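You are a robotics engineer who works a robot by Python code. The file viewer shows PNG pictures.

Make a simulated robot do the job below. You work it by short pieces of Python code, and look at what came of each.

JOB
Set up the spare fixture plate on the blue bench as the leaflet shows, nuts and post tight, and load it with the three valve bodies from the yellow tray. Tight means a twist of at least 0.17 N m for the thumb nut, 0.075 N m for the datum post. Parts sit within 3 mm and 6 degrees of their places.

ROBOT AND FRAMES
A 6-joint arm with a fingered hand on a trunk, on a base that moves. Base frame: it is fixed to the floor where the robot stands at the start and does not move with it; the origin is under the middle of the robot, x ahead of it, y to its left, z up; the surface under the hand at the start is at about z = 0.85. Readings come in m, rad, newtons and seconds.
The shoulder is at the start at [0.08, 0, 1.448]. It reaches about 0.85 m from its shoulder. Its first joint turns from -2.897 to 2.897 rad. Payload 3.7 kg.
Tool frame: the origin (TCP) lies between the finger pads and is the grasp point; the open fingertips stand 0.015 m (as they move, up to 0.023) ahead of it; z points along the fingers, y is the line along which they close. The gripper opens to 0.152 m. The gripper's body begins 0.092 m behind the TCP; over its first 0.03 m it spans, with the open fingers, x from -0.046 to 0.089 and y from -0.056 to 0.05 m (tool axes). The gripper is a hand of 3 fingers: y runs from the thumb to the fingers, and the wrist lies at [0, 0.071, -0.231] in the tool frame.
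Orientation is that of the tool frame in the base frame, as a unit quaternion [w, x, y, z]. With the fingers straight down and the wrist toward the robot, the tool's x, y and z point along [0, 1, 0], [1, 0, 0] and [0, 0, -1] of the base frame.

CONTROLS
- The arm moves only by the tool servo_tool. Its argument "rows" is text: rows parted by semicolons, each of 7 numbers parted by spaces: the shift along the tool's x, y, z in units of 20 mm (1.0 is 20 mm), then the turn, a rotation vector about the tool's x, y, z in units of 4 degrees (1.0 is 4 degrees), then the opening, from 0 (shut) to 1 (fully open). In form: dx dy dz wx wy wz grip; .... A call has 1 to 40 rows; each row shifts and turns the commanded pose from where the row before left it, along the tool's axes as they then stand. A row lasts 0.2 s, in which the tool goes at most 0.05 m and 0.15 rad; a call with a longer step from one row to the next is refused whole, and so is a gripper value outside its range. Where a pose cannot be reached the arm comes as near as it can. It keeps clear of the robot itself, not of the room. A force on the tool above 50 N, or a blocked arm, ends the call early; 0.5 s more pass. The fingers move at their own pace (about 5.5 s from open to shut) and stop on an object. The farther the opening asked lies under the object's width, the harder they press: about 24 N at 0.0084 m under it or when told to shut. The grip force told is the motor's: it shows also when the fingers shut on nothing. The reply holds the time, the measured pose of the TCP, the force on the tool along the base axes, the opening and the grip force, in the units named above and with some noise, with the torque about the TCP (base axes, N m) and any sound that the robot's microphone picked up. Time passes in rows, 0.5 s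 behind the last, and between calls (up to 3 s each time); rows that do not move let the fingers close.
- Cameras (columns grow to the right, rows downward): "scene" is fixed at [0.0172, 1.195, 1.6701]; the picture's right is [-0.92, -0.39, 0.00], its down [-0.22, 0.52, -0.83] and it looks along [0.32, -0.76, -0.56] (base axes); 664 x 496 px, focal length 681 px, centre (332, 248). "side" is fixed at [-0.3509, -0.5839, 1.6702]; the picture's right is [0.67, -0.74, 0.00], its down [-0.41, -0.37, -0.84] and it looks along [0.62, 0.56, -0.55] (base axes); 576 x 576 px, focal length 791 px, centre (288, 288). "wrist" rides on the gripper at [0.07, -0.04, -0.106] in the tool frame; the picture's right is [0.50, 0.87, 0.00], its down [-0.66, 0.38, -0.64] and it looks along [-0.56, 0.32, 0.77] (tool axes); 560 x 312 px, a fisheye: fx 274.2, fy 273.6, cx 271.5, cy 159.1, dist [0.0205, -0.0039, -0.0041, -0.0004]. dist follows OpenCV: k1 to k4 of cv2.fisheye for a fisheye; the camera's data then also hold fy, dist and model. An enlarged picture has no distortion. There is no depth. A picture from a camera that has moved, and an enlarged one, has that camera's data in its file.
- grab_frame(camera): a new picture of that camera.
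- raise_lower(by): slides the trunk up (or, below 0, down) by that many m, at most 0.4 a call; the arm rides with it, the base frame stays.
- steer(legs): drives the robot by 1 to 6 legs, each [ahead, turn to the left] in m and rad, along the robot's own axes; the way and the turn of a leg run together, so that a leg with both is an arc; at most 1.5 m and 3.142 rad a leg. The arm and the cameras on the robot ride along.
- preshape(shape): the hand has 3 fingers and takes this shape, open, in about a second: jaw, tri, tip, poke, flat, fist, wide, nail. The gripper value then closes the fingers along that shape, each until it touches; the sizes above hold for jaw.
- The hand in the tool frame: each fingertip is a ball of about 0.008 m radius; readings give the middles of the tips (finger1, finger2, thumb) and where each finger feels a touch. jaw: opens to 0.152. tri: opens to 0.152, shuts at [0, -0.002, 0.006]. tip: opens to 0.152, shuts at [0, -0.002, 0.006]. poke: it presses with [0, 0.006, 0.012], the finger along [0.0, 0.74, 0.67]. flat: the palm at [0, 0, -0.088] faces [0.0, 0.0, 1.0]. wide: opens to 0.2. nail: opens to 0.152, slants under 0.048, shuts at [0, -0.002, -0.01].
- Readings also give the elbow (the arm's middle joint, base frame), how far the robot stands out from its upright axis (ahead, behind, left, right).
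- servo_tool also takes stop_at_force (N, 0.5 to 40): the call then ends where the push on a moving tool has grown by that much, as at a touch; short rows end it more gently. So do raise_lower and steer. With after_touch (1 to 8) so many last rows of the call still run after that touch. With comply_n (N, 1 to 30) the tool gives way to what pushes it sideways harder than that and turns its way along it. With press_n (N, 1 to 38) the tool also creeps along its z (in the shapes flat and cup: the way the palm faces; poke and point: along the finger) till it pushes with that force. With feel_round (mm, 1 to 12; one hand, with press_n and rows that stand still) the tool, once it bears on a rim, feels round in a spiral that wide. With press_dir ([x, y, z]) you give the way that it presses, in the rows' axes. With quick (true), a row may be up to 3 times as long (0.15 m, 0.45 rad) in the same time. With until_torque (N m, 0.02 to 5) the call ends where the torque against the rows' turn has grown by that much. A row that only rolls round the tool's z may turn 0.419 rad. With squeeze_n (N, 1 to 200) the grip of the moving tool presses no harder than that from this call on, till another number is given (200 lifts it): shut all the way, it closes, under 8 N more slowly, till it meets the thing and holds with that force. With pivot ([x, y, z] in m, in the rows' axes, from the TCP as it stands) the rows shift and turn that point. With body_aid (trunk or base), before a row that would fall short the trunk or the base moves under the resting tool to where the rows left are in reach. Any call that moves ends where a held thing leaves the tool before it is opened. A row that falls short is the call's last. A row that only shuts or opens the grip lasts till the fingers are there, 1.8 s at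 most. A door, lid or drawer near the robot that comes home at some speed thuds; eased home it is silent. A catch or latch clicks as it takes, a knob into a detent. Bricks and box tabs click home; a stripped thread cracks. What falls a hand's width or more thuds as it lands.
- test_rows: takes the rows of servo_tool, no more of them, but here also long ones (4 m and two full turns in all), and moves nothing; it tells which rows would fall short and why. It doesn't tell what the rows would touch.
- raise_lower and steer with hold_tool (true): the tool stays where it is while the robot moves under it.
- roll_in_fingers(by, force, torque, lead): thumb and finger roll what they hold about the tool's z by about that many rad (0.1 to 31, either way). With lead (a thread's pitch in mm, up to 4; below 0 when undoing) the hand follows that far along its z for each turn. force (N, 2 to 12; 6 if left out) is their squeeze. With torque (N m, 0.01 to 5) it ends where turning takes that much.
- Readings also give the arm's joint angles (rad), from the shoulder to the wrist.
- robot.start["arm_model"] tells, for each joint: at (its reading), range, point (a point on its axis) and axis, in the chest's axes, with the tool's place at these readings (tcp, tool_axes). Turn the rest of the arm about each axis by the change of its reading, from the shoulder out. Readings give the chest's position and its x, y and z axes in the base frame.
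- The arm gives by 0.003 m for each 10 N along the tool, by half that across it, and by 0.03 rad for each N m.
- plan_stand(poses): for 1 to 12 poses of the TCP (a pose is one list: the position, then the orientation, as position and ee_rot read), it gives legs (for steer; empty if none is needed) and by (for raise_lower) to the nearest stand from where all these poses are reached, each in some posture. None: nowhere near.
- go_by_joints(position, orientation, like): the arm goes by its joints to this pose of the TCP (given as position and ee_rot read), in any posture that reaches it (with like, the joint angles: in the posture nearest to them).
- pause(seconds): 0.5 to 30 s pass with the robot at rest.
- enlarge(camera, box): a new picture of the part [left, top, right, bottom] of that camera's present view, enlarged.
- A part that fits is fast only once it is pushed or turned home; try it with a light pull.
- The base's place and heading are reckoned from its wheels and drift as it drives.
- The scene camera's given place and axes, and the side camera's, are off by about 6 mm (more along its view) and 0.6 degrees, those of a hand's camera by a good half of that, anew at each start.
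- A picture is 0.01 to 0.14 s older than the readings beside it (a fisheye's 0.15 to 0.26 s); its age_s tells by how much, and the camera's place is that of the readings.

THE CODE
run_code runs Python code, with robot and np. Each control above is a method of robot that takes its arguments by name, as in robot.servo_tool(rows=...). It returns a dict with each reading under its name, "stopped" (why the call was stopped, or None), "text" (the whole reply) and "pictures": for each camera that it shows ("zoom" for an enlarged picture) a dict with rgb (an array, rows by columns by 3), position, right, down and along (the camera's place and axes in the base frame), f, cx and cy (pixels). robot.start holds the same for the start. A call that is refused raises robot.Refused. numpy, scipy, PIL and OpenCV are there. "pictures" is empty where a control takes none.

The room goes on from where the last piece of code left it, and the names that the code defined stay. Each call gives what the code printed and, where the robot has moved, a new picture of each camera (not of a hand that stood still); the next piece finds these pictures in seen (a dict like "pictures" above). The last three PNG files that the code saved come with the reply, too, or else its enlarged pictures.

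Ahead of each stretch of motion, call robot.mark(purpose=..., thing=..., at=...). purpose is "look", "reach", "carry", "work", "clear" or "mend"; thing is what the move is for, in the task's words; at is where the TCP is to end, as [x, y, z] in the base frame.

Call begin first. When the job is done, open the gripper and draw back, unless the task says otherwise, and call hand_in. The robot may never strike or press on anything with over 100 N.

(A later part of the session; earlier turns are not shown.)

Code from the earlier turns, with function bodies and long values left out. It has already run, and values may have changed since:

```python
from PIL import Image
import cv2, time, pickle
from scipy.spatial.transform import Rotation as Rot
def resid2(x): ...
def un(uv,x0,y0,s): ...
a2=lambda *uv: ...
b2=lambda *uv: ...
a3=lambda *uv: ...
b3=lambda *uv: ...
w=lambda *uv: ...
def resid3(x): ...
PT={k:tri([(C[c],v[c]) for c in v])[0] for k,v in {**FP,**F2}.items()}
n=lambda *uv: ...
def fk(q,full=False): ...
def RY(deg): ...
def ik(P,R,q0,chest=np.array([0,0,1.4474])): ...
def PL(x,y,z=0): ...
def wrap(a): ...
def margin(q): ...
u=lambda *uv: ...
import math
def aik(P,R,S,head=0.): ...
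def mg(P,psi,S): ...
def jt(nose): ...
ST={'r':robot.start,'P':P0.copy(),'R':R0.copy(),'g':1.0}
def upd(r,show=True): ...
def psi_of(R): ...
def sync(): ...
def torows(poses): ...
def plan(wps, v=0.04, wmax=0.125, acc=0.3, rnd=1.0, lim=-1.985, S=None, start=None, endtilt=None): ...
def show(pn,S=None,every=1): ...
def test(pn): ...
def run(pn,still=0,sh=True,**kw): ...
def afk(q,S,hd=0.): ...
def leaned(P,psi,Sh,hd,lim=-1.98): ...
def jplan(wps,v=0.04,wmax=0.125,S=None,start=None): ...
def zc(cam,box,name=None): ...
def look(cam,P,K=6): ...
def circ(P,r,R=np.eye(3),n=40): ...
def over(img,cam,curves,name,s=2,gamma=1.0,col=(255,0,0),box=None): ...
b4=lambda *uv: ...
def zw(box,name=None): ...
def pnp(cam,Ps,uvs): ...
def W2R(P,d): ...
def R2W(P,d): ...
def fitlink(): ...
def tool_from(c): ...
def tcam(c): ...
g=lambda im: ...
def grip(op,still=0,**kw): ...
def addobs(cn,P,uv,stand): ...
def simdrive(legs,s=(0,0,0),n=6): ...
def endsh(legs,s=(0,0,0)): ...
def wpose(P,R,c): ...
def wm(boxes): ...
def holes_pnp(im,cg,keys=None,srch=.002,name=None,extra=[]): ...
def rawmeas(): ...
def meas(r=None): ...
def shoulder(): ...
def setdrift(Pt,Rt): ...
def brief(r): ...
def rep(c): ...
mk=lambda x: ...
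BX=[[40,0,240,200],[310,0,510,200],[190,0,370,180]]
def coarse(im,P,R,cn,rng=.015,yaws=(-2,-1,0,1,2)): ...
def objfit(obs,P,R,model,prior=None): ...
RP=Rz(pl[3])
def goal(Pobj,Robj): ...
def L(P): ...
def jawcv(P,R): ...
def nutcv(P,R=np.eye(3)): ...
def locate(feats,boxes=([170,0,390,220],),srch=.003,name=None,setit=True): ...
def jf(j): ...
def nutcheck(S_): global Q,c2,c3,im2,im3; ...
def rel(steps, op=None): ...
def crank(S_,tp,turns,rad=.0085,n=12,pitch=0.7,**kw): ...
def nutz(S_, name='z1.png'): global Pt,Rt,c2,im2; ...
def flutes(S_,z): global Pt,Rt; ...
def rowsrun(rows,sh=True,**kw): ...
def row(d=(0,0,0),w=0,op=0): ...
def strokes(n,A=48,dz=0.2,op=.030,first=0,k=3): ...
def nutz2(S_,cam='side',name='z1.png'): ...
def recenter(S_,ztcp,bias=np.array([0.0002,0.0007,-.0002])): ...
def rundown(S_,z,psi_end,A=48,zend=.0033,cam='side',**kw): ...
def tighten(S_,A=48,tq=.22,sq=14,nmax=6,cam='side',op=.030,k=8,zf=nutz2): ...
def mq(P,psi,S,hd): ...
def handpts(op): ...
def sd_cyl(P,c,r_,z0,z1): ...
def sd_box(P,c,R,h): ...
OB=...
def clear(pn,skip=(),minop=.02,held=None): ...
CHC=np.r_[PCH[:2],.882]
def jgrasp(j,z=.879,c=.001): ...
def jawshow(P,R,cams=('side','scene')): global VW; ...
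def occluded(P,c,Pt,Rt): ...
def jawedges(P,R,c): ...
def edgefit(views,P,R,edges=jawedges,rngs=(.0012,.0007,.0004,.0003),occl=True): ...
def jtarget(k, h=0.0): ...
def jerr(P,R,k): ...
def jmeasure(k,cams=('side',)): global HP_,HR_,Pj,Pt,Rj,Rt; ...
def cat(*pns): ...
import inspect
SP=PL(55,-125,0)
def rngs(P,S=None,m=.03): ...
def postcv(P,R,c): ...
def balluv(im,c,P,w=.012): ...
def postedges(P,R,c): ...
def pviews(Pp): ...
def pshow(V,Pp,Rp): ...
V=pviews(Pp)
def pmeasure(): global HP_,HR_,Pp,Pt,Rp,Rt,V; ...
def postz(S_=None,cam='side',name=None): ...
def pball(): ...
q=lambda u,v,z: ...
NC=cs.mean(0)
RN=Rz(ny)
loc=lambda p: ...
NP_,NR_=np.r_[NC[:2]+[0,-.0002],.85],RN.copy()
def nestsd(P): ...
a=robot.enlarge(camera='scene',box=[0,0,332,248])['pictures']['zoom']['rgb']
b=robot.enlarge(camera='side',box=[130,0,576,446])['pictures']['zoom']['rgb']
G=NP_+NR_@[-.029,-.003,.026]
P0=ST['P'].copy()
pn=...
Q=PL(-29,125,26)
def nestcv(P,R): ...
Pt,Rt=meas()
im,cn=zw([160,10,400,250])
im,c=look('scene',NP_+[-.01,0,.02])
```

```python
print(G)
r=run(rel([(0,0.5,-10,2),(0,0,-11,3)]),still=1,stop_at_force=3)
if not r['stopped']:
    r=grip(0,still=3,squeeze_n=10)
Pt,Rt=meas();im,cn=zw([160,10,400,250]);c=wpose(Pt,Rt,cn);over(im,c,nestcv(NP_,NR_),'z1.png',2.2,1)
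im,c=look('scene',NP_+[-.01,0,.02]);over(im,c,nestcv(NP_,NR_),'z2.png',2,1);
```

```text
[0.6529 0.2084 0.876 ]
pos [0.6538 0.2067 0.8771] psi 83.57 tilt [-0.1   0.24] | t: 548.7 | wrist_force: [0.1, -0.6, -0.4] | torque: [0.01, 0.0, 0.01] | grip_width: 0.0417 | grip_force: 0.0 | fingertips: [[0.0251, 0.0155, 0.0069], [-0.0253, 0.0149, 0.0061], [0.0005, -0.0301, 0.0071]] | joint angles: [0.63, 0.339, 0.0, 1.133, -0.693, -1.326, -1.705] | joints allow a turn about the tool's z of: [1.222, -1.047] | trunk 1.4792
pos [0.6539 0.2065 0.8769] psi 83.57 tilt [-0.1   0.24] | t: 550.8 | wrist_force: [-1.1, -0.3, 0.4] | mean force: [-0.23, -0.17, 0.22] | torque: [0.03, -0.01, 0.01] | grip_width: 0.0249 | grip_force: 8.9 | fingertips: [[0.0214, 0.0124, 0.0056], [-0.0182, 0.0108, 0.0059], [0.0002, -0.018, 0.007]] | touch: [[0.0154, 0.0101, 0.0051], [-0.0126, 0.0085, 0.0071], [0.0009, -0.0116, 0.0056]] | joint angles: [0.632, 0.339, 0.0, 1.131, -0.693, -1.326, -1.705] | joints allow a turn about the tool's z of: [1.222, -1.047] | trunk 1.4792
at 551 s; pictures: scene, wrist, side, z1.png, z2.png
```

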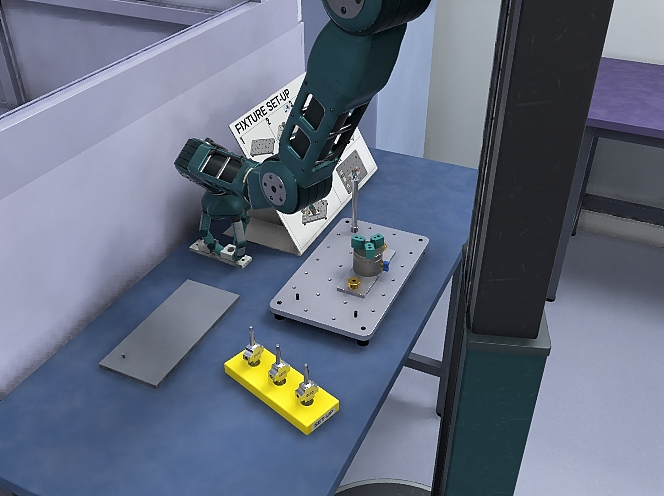

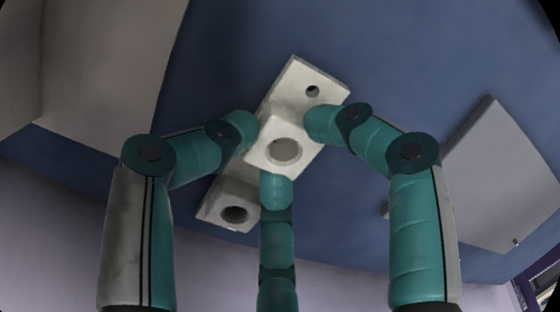

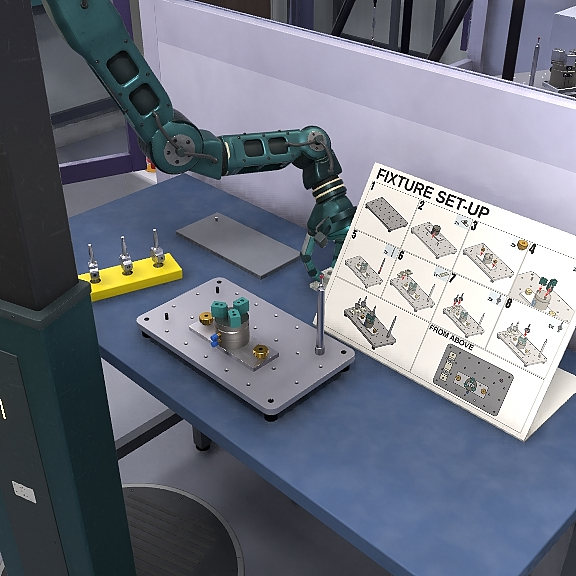

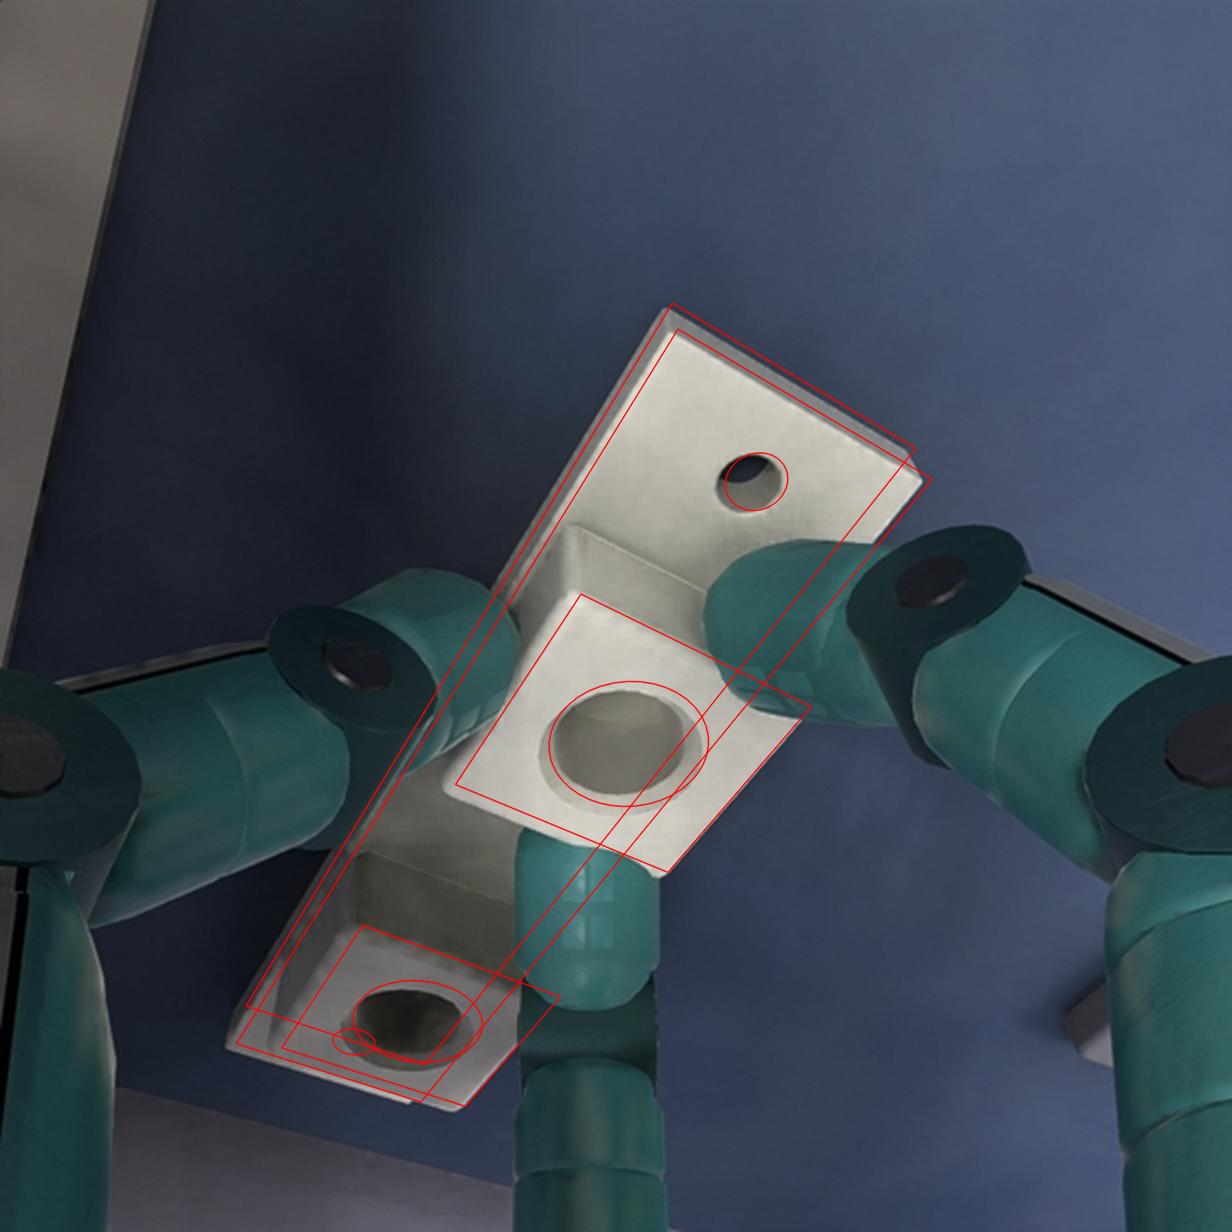

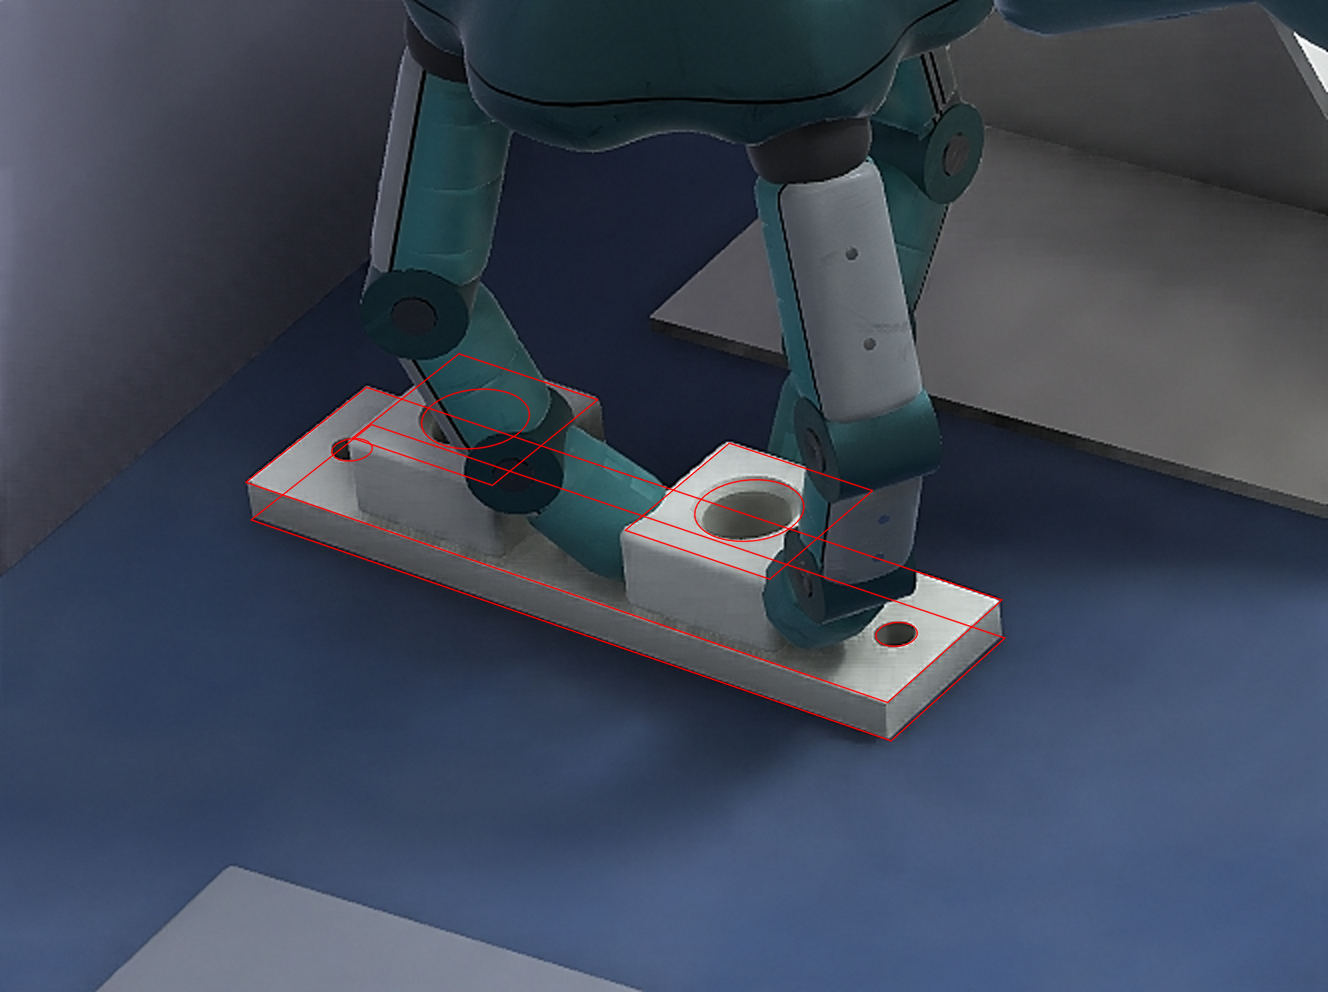

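```python
Sh,hd=shoulder()
for b in(.14,.17,.2):
    S=(Sh-b*np.array([math.cos(hd),math.sin(hd),0]),hd);print('back',b,S[0])
    for nm,p,zs in(('nest',PL(-29,125),(.908,.95)),('v1',PT['v1top'],(.935,1.0)),('v2',PT['v2top'],(.935,1.)),('v3',PT['v3top'],(.935,1.)),('n1',PL(-29,128),(.955,1.)),('n2',PL(29,128),(.955,1.)),('ch',CHC,(1.,1.04))):
        print('  ',nm,'d %.3f'%np.linalg.norm((p-S[0])[:2]),[[x[0] for x in rngs(np.r_[p[:2],z],S) if 0<x[0]<215] for z in zs])
```

```text
back 0.14 [0.1507 0.3866 1.4792]
   nest d 0.229 [[60, 155, 167], [72, 155, 167]]
   v1 d 0.235 [[123, 210], [140, 208]]
   v2 d 0.274 [[109, 198, 211], [127, 197, 213]]
   v3 d 0.320 [[97, 190, 204], [115, 188, 205]]
   n1 d 0.228 [[74, 155, 168], [87, 154, 169]]
   n2 d 0.284 [[74, 158, 172], [86, 157, 173]]
   ch d 0.295 [[57, 128, 145], [68, 127, 146, 205]]
back 0.17 [0.1217 0.3788 1.4792]
   nest d 0.254 [[62, 159, 171], [74, 158, 171]]
   v1 d 0.263 [[118, 207], [136, 205]]
   v2 d 0.303 [[105, 197, 211], [123, 195, 212]]
   v3 d 0.350 [[93, 189, 204], [111, 188, 205]]
   n1 d 0.254 [[77, 159, 172], [89, 158, 173]]
   n2 d 0.311 [[74, 160, 175], [86, 159, 176]]
   ch d 0.312 [[60, 133, 150], [71, 131, 151, 211]]
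back 0.2 [0.0927 0.3711 1.4792]
   nest d 0.281 [[63, 162, 174], [76, 161, 175]]
   v1 d 0.292 [[114, 205], [132, 203]]
   v2 d 0.333 [[101, 196, 210], [120, 194, 212]]
   v3 d 0.380 [[88, 189, 204], [107, 188, 205]]
   n1 d 0.280 [[78, 161, 176], [90, 160, 177]]
   n2 d 0.338 [[74, 162, 178], [86, 161, 179]]
   ch d 0.331 [[62, 137, 154], [73, 135, 155]]
at 551 s; pictures: none, as the robot has not moved
```

```python
Pt=Pt+[-.0008,.0006,-.0003];HP_,HR_=Rt.T@(NP_-Pt),Rt.T@NR_
P,ps,tl_=goal(PL(0,128,30),RP);print(P,ps)
b=.22;Q=P+b*np.array([math.cos(hd),math.sin(hd),0]);P0=ST['P'].copy()
held=np.array([[*(HP_+HR_@[x,y,.004]),.005] for x in np.linspace(-.064,.064,9) for y in(-.013,0,.013)])
pn=plan([(P0+[0,.006,.018],None,None,.012),(P0+[-.012,.05,.042],None,None,.03),(Q,ps,None,.035)],rnd=1.3)
if clear(pn,skip=('nest',),minop=.03,held=held)>0:
    robot.mark(purpose='carry',thing='nest',at=L(P-[0,0,.03]))
    r=run(pn,squeeze_n=14)
    if not r['stopped'] and r['grip_width']>.02:
        r=upd(robot.steer(legs=[[-b,0]]));sync();print(r['robot x, y, heading'],shoulder())
```

```text
[0.3679 0.3129 0.9386] 87.2030144989505
clearance {'leaflet': (22, 0, 'body'), 'wall': (29, 0, 'held')}
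joint margin 0.176 rows 10 max tilt 0.0
pos [0.5821 0.3695 0.9373] psi 86.55 tilt [ 0.11 -0.12] | t: 553.3 | wrist_force: [0.5, 0.6, -1.5] | torque: [-0.04, 0.01, 0.02] | grip_width: 0.0246 | grip_force: 14.5 | fingertips: [[0.0214, 0.0124, 0.0056], [-0.0182, 0.0108, 0.0059], [0.0002, -0.018, 0.007]] | touch: [[0.0137, 0.0097, 0.0062], [-0.0137, 0.0098, 0.0062], [0.0009, -0.012, 0.0062]] | joint angles: [0.204, 0.01, 0.0, 1.812, -0.724, -1.834, -1.646] | joints allow a turn about the tool's z of: [0.175, -1.222] | trunk 1.4792
pos [0.3756 0.3165 0.9373] psi 86.67 tilt [ 0.11 -0.  ] | t: 555.6 | wrist_force: [0.5, 0.2, -0.7] | torque: [0.01, 0.06, -0.01] | grip_width: 0.0249 | grip_force: 13.9 | fingertips: [[0.0214, 0.0124, 0.0056], [-0.0177, 0.0105, 0.0054], [0.0002, -0.018, 0.007]] | touch: [[0.0156, 0.0101, 0.0058], [-0.0135, 0.0095, 0.0061], [0.0008, -0.0126, 0.0063]] | joint angles: [0.206, 0.014, 0.0, 1.81, -0.723, -1.834, -1.649] | trunk 1.4777
[0.0054, 0.3392, 0.261] (array([0.0765, 0.3698, 1.4777]), np.float64(0.2621689638023803))
at 556 s; pictures: scene, wrist, side
```

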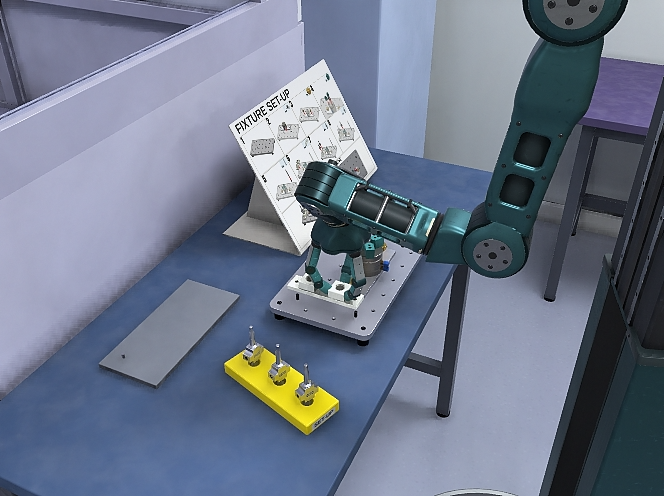

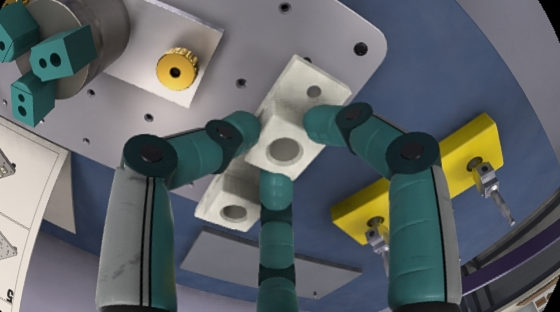

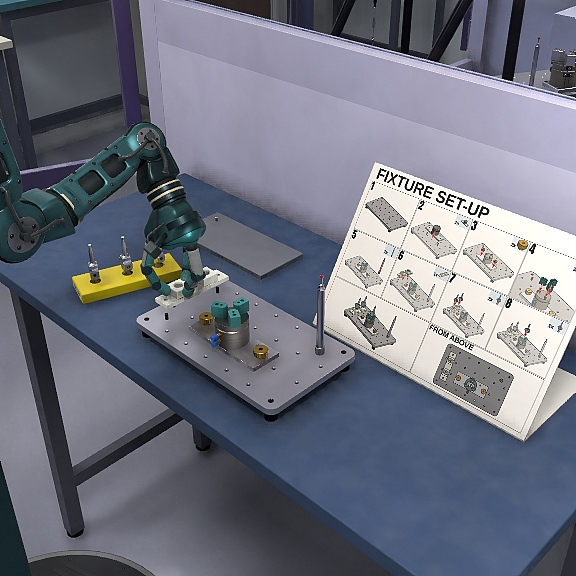

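```python
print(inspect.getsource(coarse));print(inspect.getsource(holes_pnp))
im,cn=wm(BX);c0=coarse(im,*meas(),cn);print(type(c0))
```

```text
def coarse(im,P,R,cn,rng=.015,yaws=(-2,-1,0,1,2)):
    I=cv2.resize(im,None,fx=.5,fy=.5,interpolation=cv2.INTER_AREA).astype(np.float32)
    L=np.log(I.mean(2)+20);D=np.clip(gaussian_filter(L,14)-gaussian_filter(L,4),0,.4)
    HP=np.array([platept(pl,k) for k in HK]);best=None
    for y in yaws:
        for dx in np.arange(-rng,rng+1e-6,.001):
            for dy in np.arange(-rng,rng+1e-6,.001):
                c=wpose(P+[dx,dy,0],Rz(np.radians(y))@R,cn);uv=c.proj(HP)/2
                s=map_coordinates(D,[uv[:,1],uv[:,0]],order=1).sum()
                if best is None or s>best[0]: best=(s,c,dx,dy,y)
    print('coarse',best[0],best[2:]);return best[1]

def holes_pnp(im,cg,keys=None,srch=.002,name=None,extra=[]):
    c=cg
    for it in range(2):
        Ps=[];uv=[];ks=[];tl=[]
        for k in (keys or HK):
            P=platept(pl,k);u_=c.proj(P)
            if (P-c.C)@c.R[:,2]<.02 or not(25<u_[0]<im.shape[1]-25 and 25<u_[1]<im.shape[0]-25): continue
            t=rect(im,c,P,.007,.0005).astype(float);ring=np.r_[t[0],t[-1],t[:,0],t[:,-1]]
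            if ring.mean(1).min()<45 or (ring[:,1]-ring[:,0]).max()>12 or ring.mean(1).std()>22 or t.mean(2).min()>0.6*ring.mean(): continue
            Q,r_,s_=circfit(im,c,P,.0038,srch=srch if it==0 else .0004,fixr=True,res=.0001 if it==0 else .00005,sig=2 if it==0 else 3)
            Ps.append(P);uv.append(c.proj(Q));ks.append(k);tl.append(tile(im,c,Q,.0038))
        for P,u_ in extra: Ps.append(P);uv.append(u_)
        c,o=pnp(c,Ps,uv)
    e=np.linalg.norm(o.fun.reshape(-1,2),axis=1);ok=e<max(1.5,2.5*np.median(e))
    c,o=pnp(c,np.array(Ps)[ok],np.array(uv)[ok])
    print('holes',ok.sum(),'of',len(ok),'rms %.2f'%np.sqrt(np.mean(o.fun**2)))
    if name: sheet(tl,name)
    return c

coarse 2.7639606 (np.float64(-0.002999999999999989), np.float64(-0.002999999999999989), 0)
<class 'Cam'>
at 556 s; pictures: 605_zoom.png, 606_zoom.png, 607_zoom.png
```

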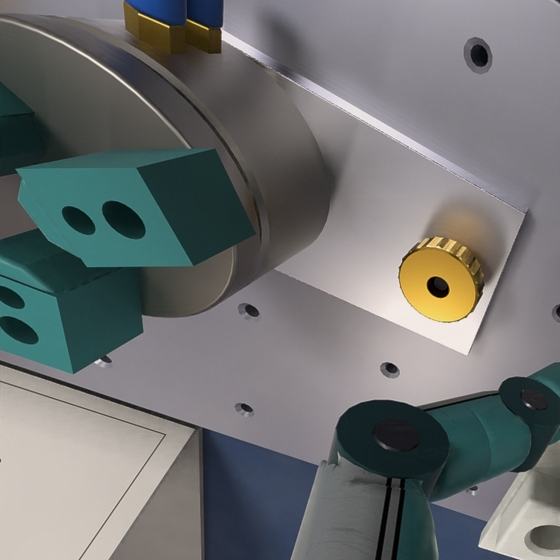

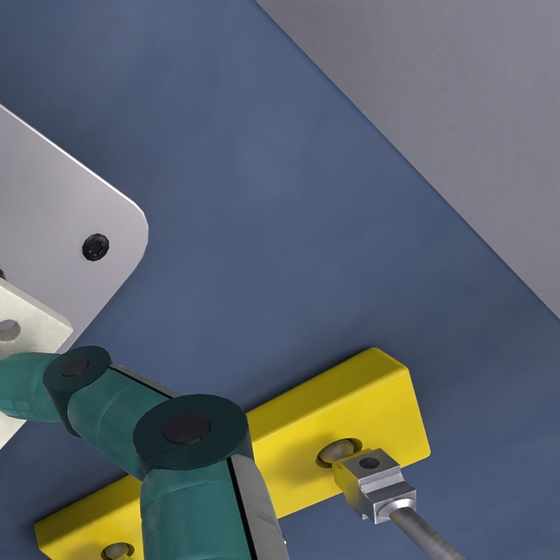

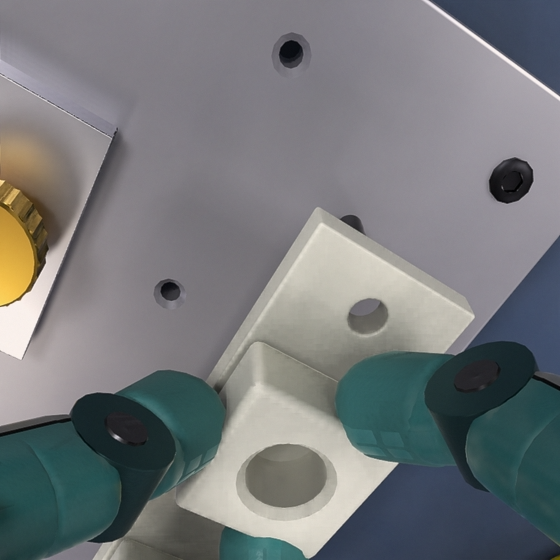

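```python
c=holes_pnp(im,c0);Pt,Rt=rep(c)
def nestedges(P,R,c):
    v=R.T@(c.C-P);X=[];T=[]
    def seg(a,b,n):
        for s in np.linspace(.06,.94,n): X.append(np.array(a)*(1-s)+np.array(b)*s);T.append(np.subtract(b,a)/np.linalg.norm(np.subtract(b,a)))
    hx,hy=.0679,.0169
    for s in(1,-1):
        seg((-hx,s*hy,.008),(hx,s*hy,.008),40);seg((s*hx,-hy,.008),(s*hx,hy,.008),16)
        if s*v[1]>.03: seg((-hx,s*hy,.0002),(hx,s*hy,.0002),30)
        if s*v[0]>.08: seg((s*hx,-hy,.0002),(s*hx,hy,.0002),12)
        for t in np.linspace(0,2*np.pi,24,endpoint=False): X.append([s*.058+.0036*np.cos(t),.0036*np.sin(t),.008]);T.append([-np.sin(t),np.cos(t),0])
    X,T=np.array(X),np.array(T);uv=c.proj(P+X@R.T);ok=(uv>8).all(1)&(uv<[2*c.cx+1000,1000]).all(1)&(uv<c.sz-8).all(1)
    d=v-X;d/=np.linalg.norm(d,axis=1)[:,None]
    for t in np.arange(.001,.04,.001):
        Y=X+d*t;ok&=~((np.abs(np.abs(Y[:,0])-.029)<.016)&(np.abs(Y[:,1])<.016)&(Y[:,2]<.025)&(Y[:,2]>.008))
    return X[ok],T[ok]
def nmeasure(first=False):
    global Pt,Rt,NP_,NR_,HP_,HR_,V
    im,cn=wm(BX);c=holes_pnp(im,c0 if first else wpose(*meas(),cn));Pt,Rt=rep(c)
    NP_,NR_=Pt+Rt@HP_,Rt@HR_
    im,cn=zw([180,45,375,240]);V=[(im,wpose(Pt,Rt,cn)),look('scene',NP_),look('side',NP_)]
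    for im,c in V: c.sz=np.array(im.shape[1::-1])
    a=edgefit(V[:1],NP_,NR_,edges=nestedges,rngs=(.002,.0012,.0007,.0004));b=edgefit(V[1:],*a,edges=nestedges);NP_,NR_=edgefit(V,*b,edges=nestedges)
    for nm,(P_,R_) in(('wrist',a),('fixed',b),('all',(NP_,NR_))): print(nm,'pin errors',[((P_+R_@[s*.058,0,0]-PL(s*58,128,0))*1000).round(2) for s in(-1,1)],'rot',np.degrees(Rot.from_matrix(R_@RP.T).as_rotvec()).round(2))
    HP_,HR_=Rt.T@(NP_-Pt),Rt.T@NR_
    for i,(im,c) in enumerate(V): over(im,c,nestcv(NP_,NR_)+[PL(58,128,12),PL(-58,128,12)],'z%d.png'%(i+1),1.8,.9)
nmeasure(True)
```

```text
holes 5 of 5 rms 0.07
TRUE [0.3707 0.3132 0.9384] psi 86.78 tilt [0.04 0.06] true-read [-4.95 -3.29  1.08] 0.11 true-cmd [-4.95 -3.29  1.08] 0.11
holes 4 of 4 rms 0.05
TRUE [0.3707 0.3133 0.9383] psi 86.77 tilt [-0.   -0.01] true-read [-4.9  -3.22  1.  ] 0.10 true-cmd [-4.9  -3.22  1.  ] 0.10
edgefit [0.3987 0.3161 0.9121] yaw -2.99 tilt [ 0.08 -0.15] n [106] med 0.41 | in tool [-27.81   4.38  26.17]
edgefit [0.3984 0.3147 0.9128] yaw -3.79 tilt [0.52 1.31] n [147, 143] med 0.27 | in tool [-27.59   2.95  25.52]
edgefit [0.3983 0.3146 0.9128] yaw -3.89 tilt [0.53 1.35] n [106, 148, 143] med 0.29 | in tool [-27.51   2.89  25.52]
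wrist pin errors [array([ 2.06,  0.67, 30.22]), array([ 2.01, -0.49, 30.04])] rot [ 0.15  0.08 -0.57]
fixed pin errors [array([ 1.81,  0.06, 31.22]), array([ 1.66, -2.72, 30.34])] rot [-1.32  0.51 -1.37]
all pin errors [array([ 1.74,  0.1 , 31.23]), array([ 1.57, -2.87, 30.33])] rot [-1.36  0.52 -1.46]
at 556 s; pictures: z1.png, z2.png, z3.png
```

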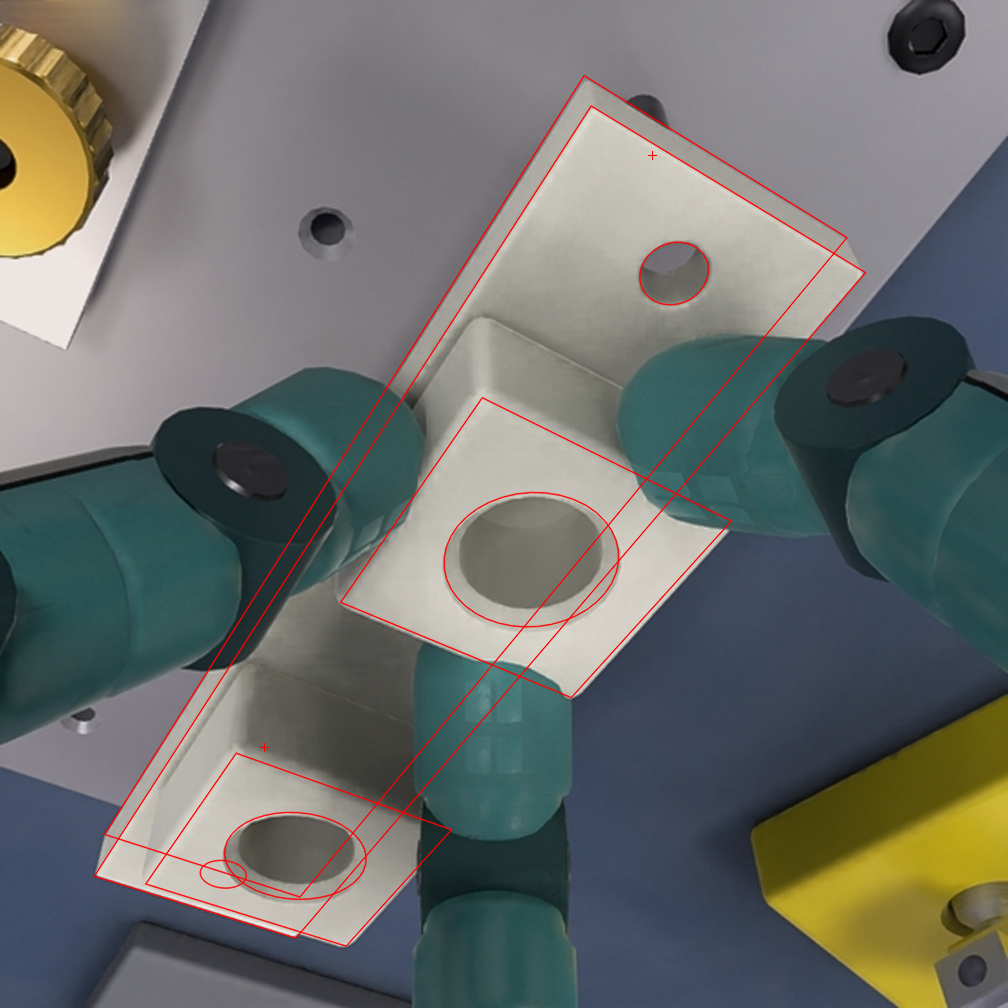

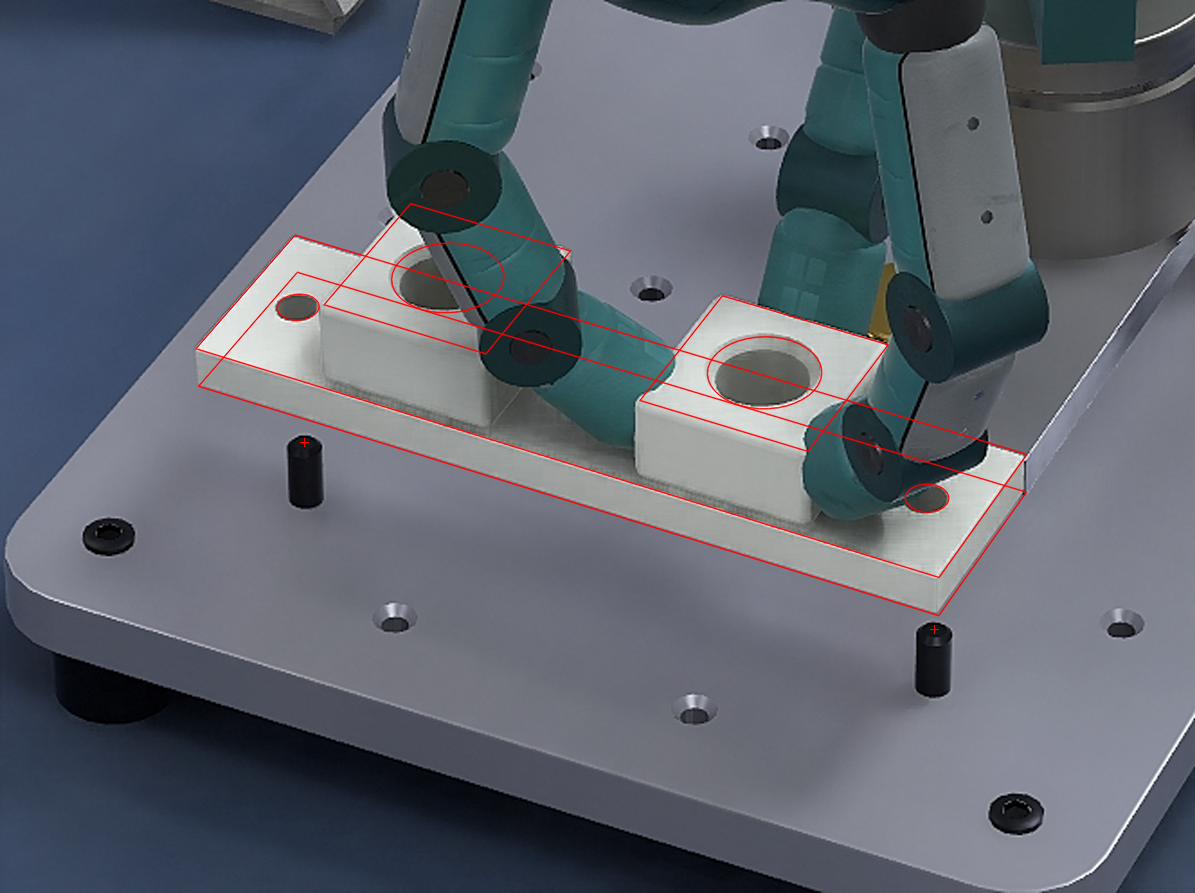

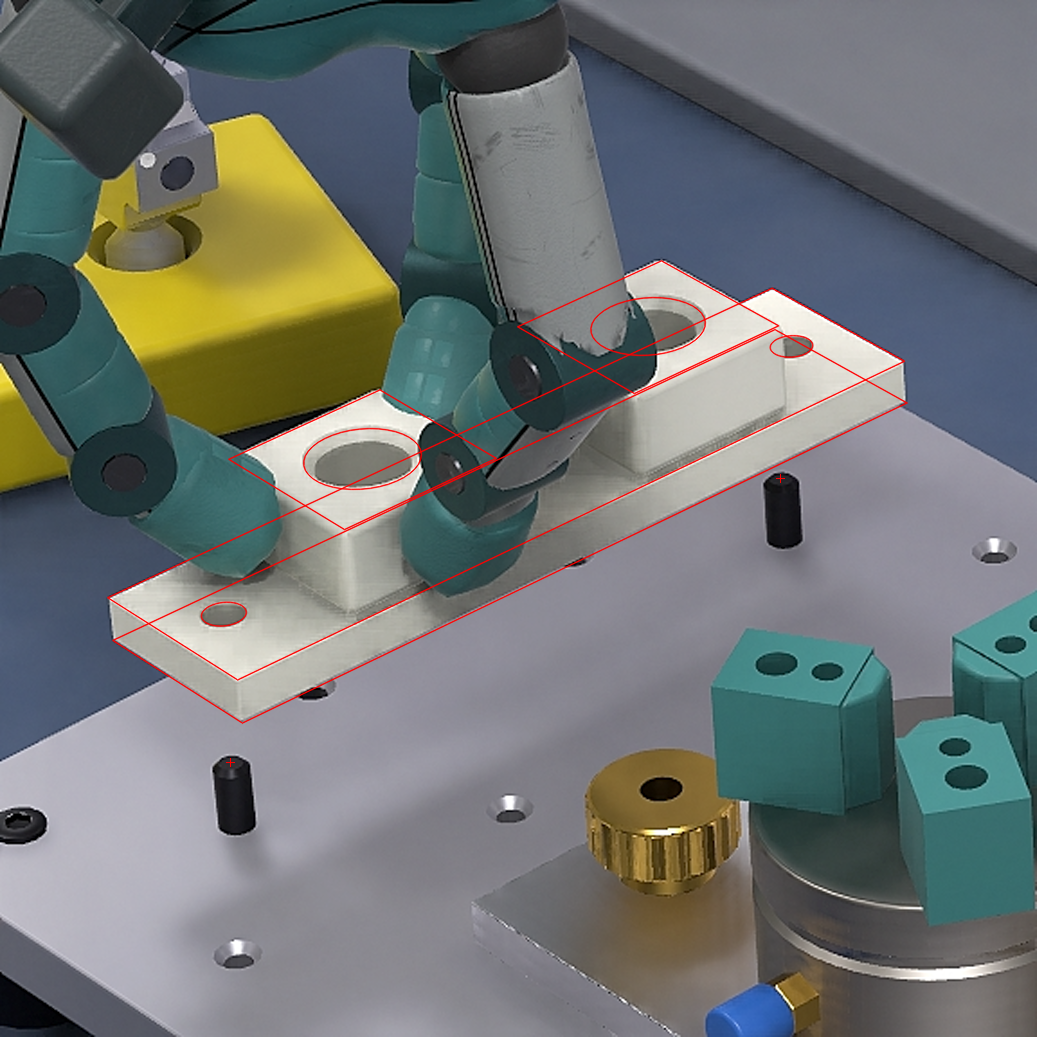

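```python
setdrift(Pt,Rt);ST['P'],ST['R']=Pt,Rt;ST['psi']=psi_of(Rt)
P,ps,tl_=goal(PL(0,128,14),RP);print(P,ps,np.degrees(tl_))
r=run(plan([(P,ps,None,.006)],endtilt=tl_,rnd=.7),still=2)
def nmeasure():
    global Pt,Rt,NP_,NR_,HP_,HR_,V
    Pt,Rt=meas();NP_,NR_=Pt+Rt@HP_,Rt@HR_
    V=[look('scene',NP_),look('side',NP_)]
    for im,c in V: c.sz=np.array(im.shape[1::-1])
    NP_,NR_=edgefit(V,NP_,NR_,edges=nestedges,rngs=(.002,.0012,.0007,.0004,.0003))
    print('pin errors',[((NP_+NR_@[s*.058,0,0]-PL(s*58,128,0))*1000).round(2) for s in(-1,1)],'rot',np.degrees(Rot.from_matrix(NR_@RP.T).as_rotvec()).round(2))
    HP_,HR_=Rt.T@(NP_-Pt),Rt.T@NR_
    for i,(im,c) in enumerate(V): over(im,c,nestcv(NP_,NR_)+[PL(58,128,12),PL(-58,128,12)],'z%d.png'%(i+1),1.6,.9)
nmeasure()
```

```text
drift 0.003641178563527525 [-0.0111  0.0053  0.    ] shoulder (array([0.0715, 0.3661, 1.4777]), np.float64(0.2639730232326143))
[0.3689 0.3133 0.9212] 88.23518434827918 [ 1.3623 -0.4971  0.    ]
pos [0.367  0.3131 0.9202] psi 88.26 tilt [0.48 1.37] | t: 557.5 | wrist_force: [0.7, 0.3, -0.7] | mean force: [0.11, -0.02, -0.84] | torque: [-0.01, 0.02, 0.01] | grip_width: 0.0253 | grip_force: 13.9 | fingertips: [[0.0214, 0.0124, 0.0056], [-0.0177, 0.0105, 0.0054], [0.0002, -0.018, 0.007]] | touch: [[0.0148, 0.0099, 0.0057], [-0.013, 0.0087, 0.0061], [0.0007, -0.0121, 0.0059]] | joint angles: [0.223, -0.009, 0.0, 1.775, -0.688, -1.761, -1.634] | joints allow a turn about the tool's z of: [0.349, -1.222] | trunk 1.4785
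edgefit [0.3967 0.3162 0.8957] yaw -2.31 tilt [-0.06 -0.22] n [145, 134] med 0.20 | in tool [-29.4    3.4   24.77]
pin errors [array([ 0.01,  0.05, 13.69]), array([ 0.02,  0.28, 13.79])] rot [ 0.22 -0.06  0.11]
at 557 s; pictures: scene, wrist, side, z1.png, z2.png
```

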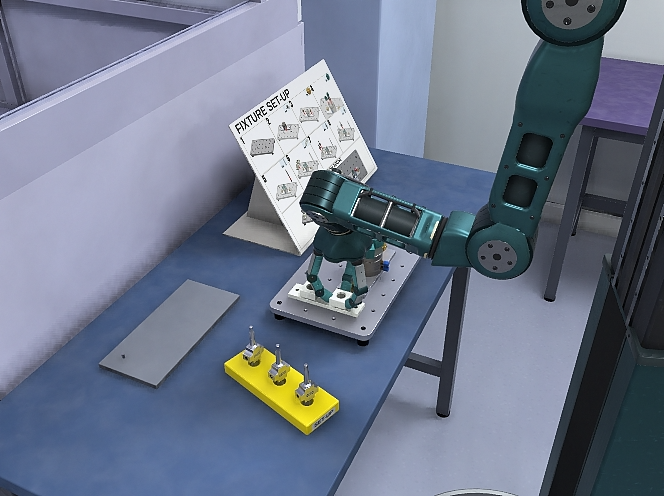

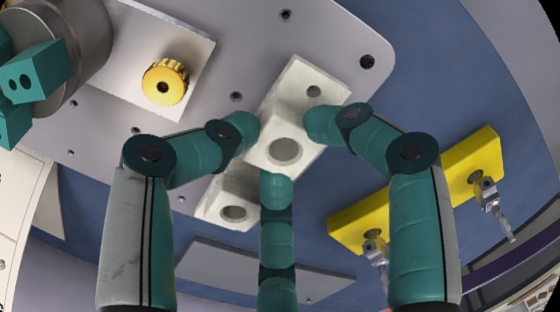

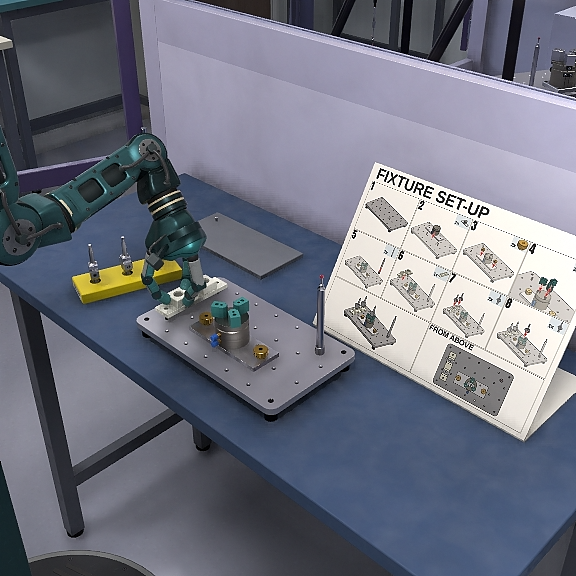

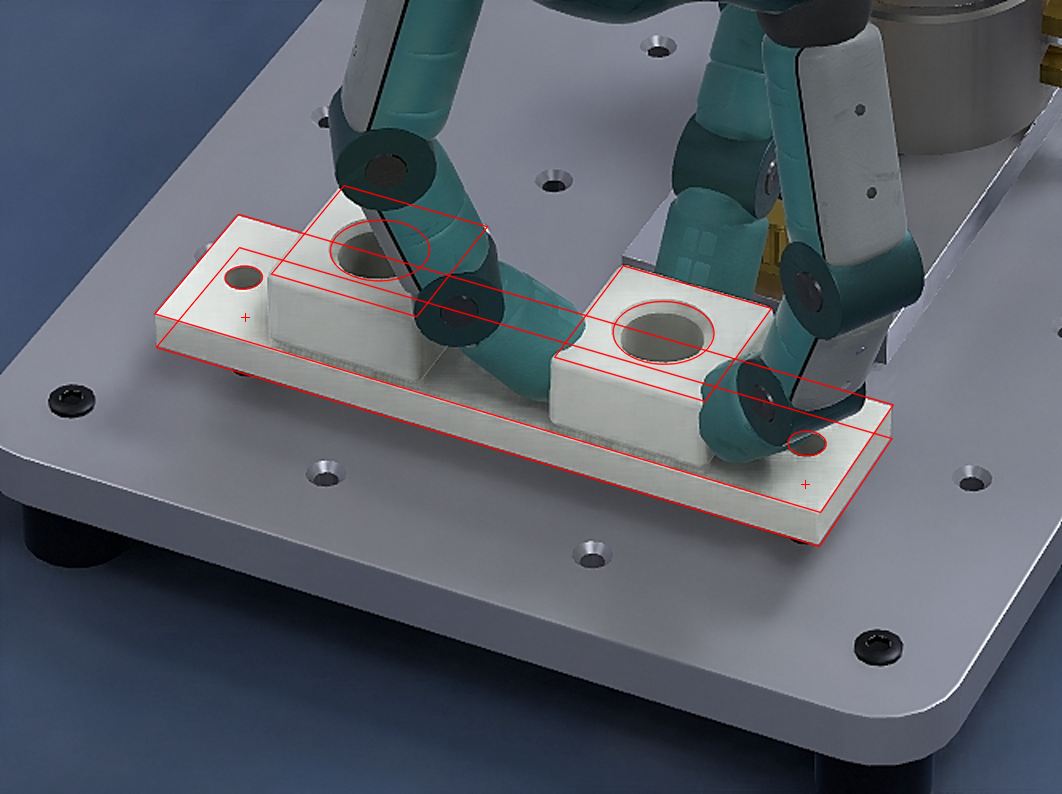

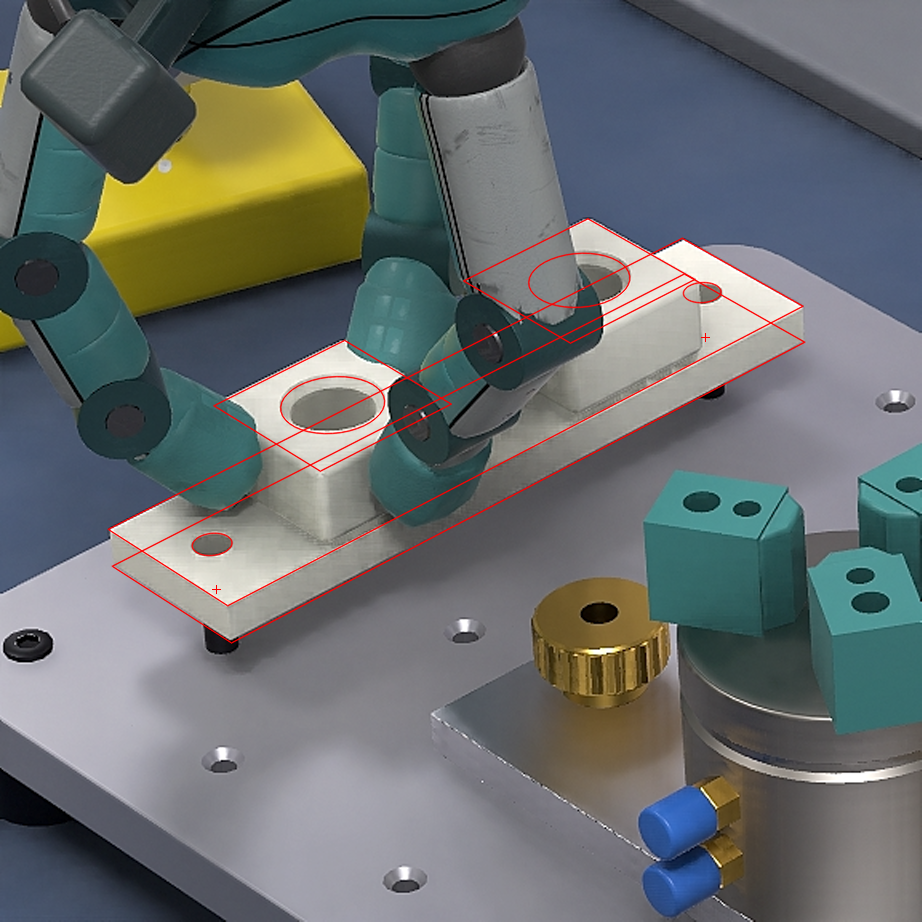

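```python
r=run(rel([(0,0,-4,2),(0,0,-7,3),(0,0,-5,5)]),still=2,stop_at_force=5);nmeasure()
```

```text
pos [0.3684 0.3147 0.9078] psi 88.26 tilt [0.48 1.25] | t: 560.4 | wrist_force: [-0.3, 0.5, 3.1] | mean force: [-0.23, 0.22, 2.36] | torque: [0.0, 0.06, 0.02] | grip_width: 0.025 | grip_force: 13.7 | fingertips: [[0.0201, 0.012, 0.0053], [-0.0177, 0.0105, 0.0054], [0.0002, -0.018, 0.007]] | touch: [[0.015, 0.0092, 0.0062], [-0.0125, 0.0085, 0.0054], [-0.0004, -0.0128, 0.0062]] | joint angles: [0.222, -0.009, 0.0, 1.721, -0.682, -1.721, -1.599] | joints allow a turn about the tool's z of: [0.524, -1.222] | trunk 1.4776
edgefit [0.3971 0.3163 0.8819] yaw -2.32 tilt [-0.04 -0.31] n [149, 139] med 0.30 | in tool [-28.44   1.93  26.12]
pin errors [array([ 0.42,  0.21, -0.09]), array([ 0.43,  0.42, -0.02])] rot [ 0.31 -0.04  0.1 ]
at 560 s; pictures: scene, wrist, side, z1.png, z2.png
```

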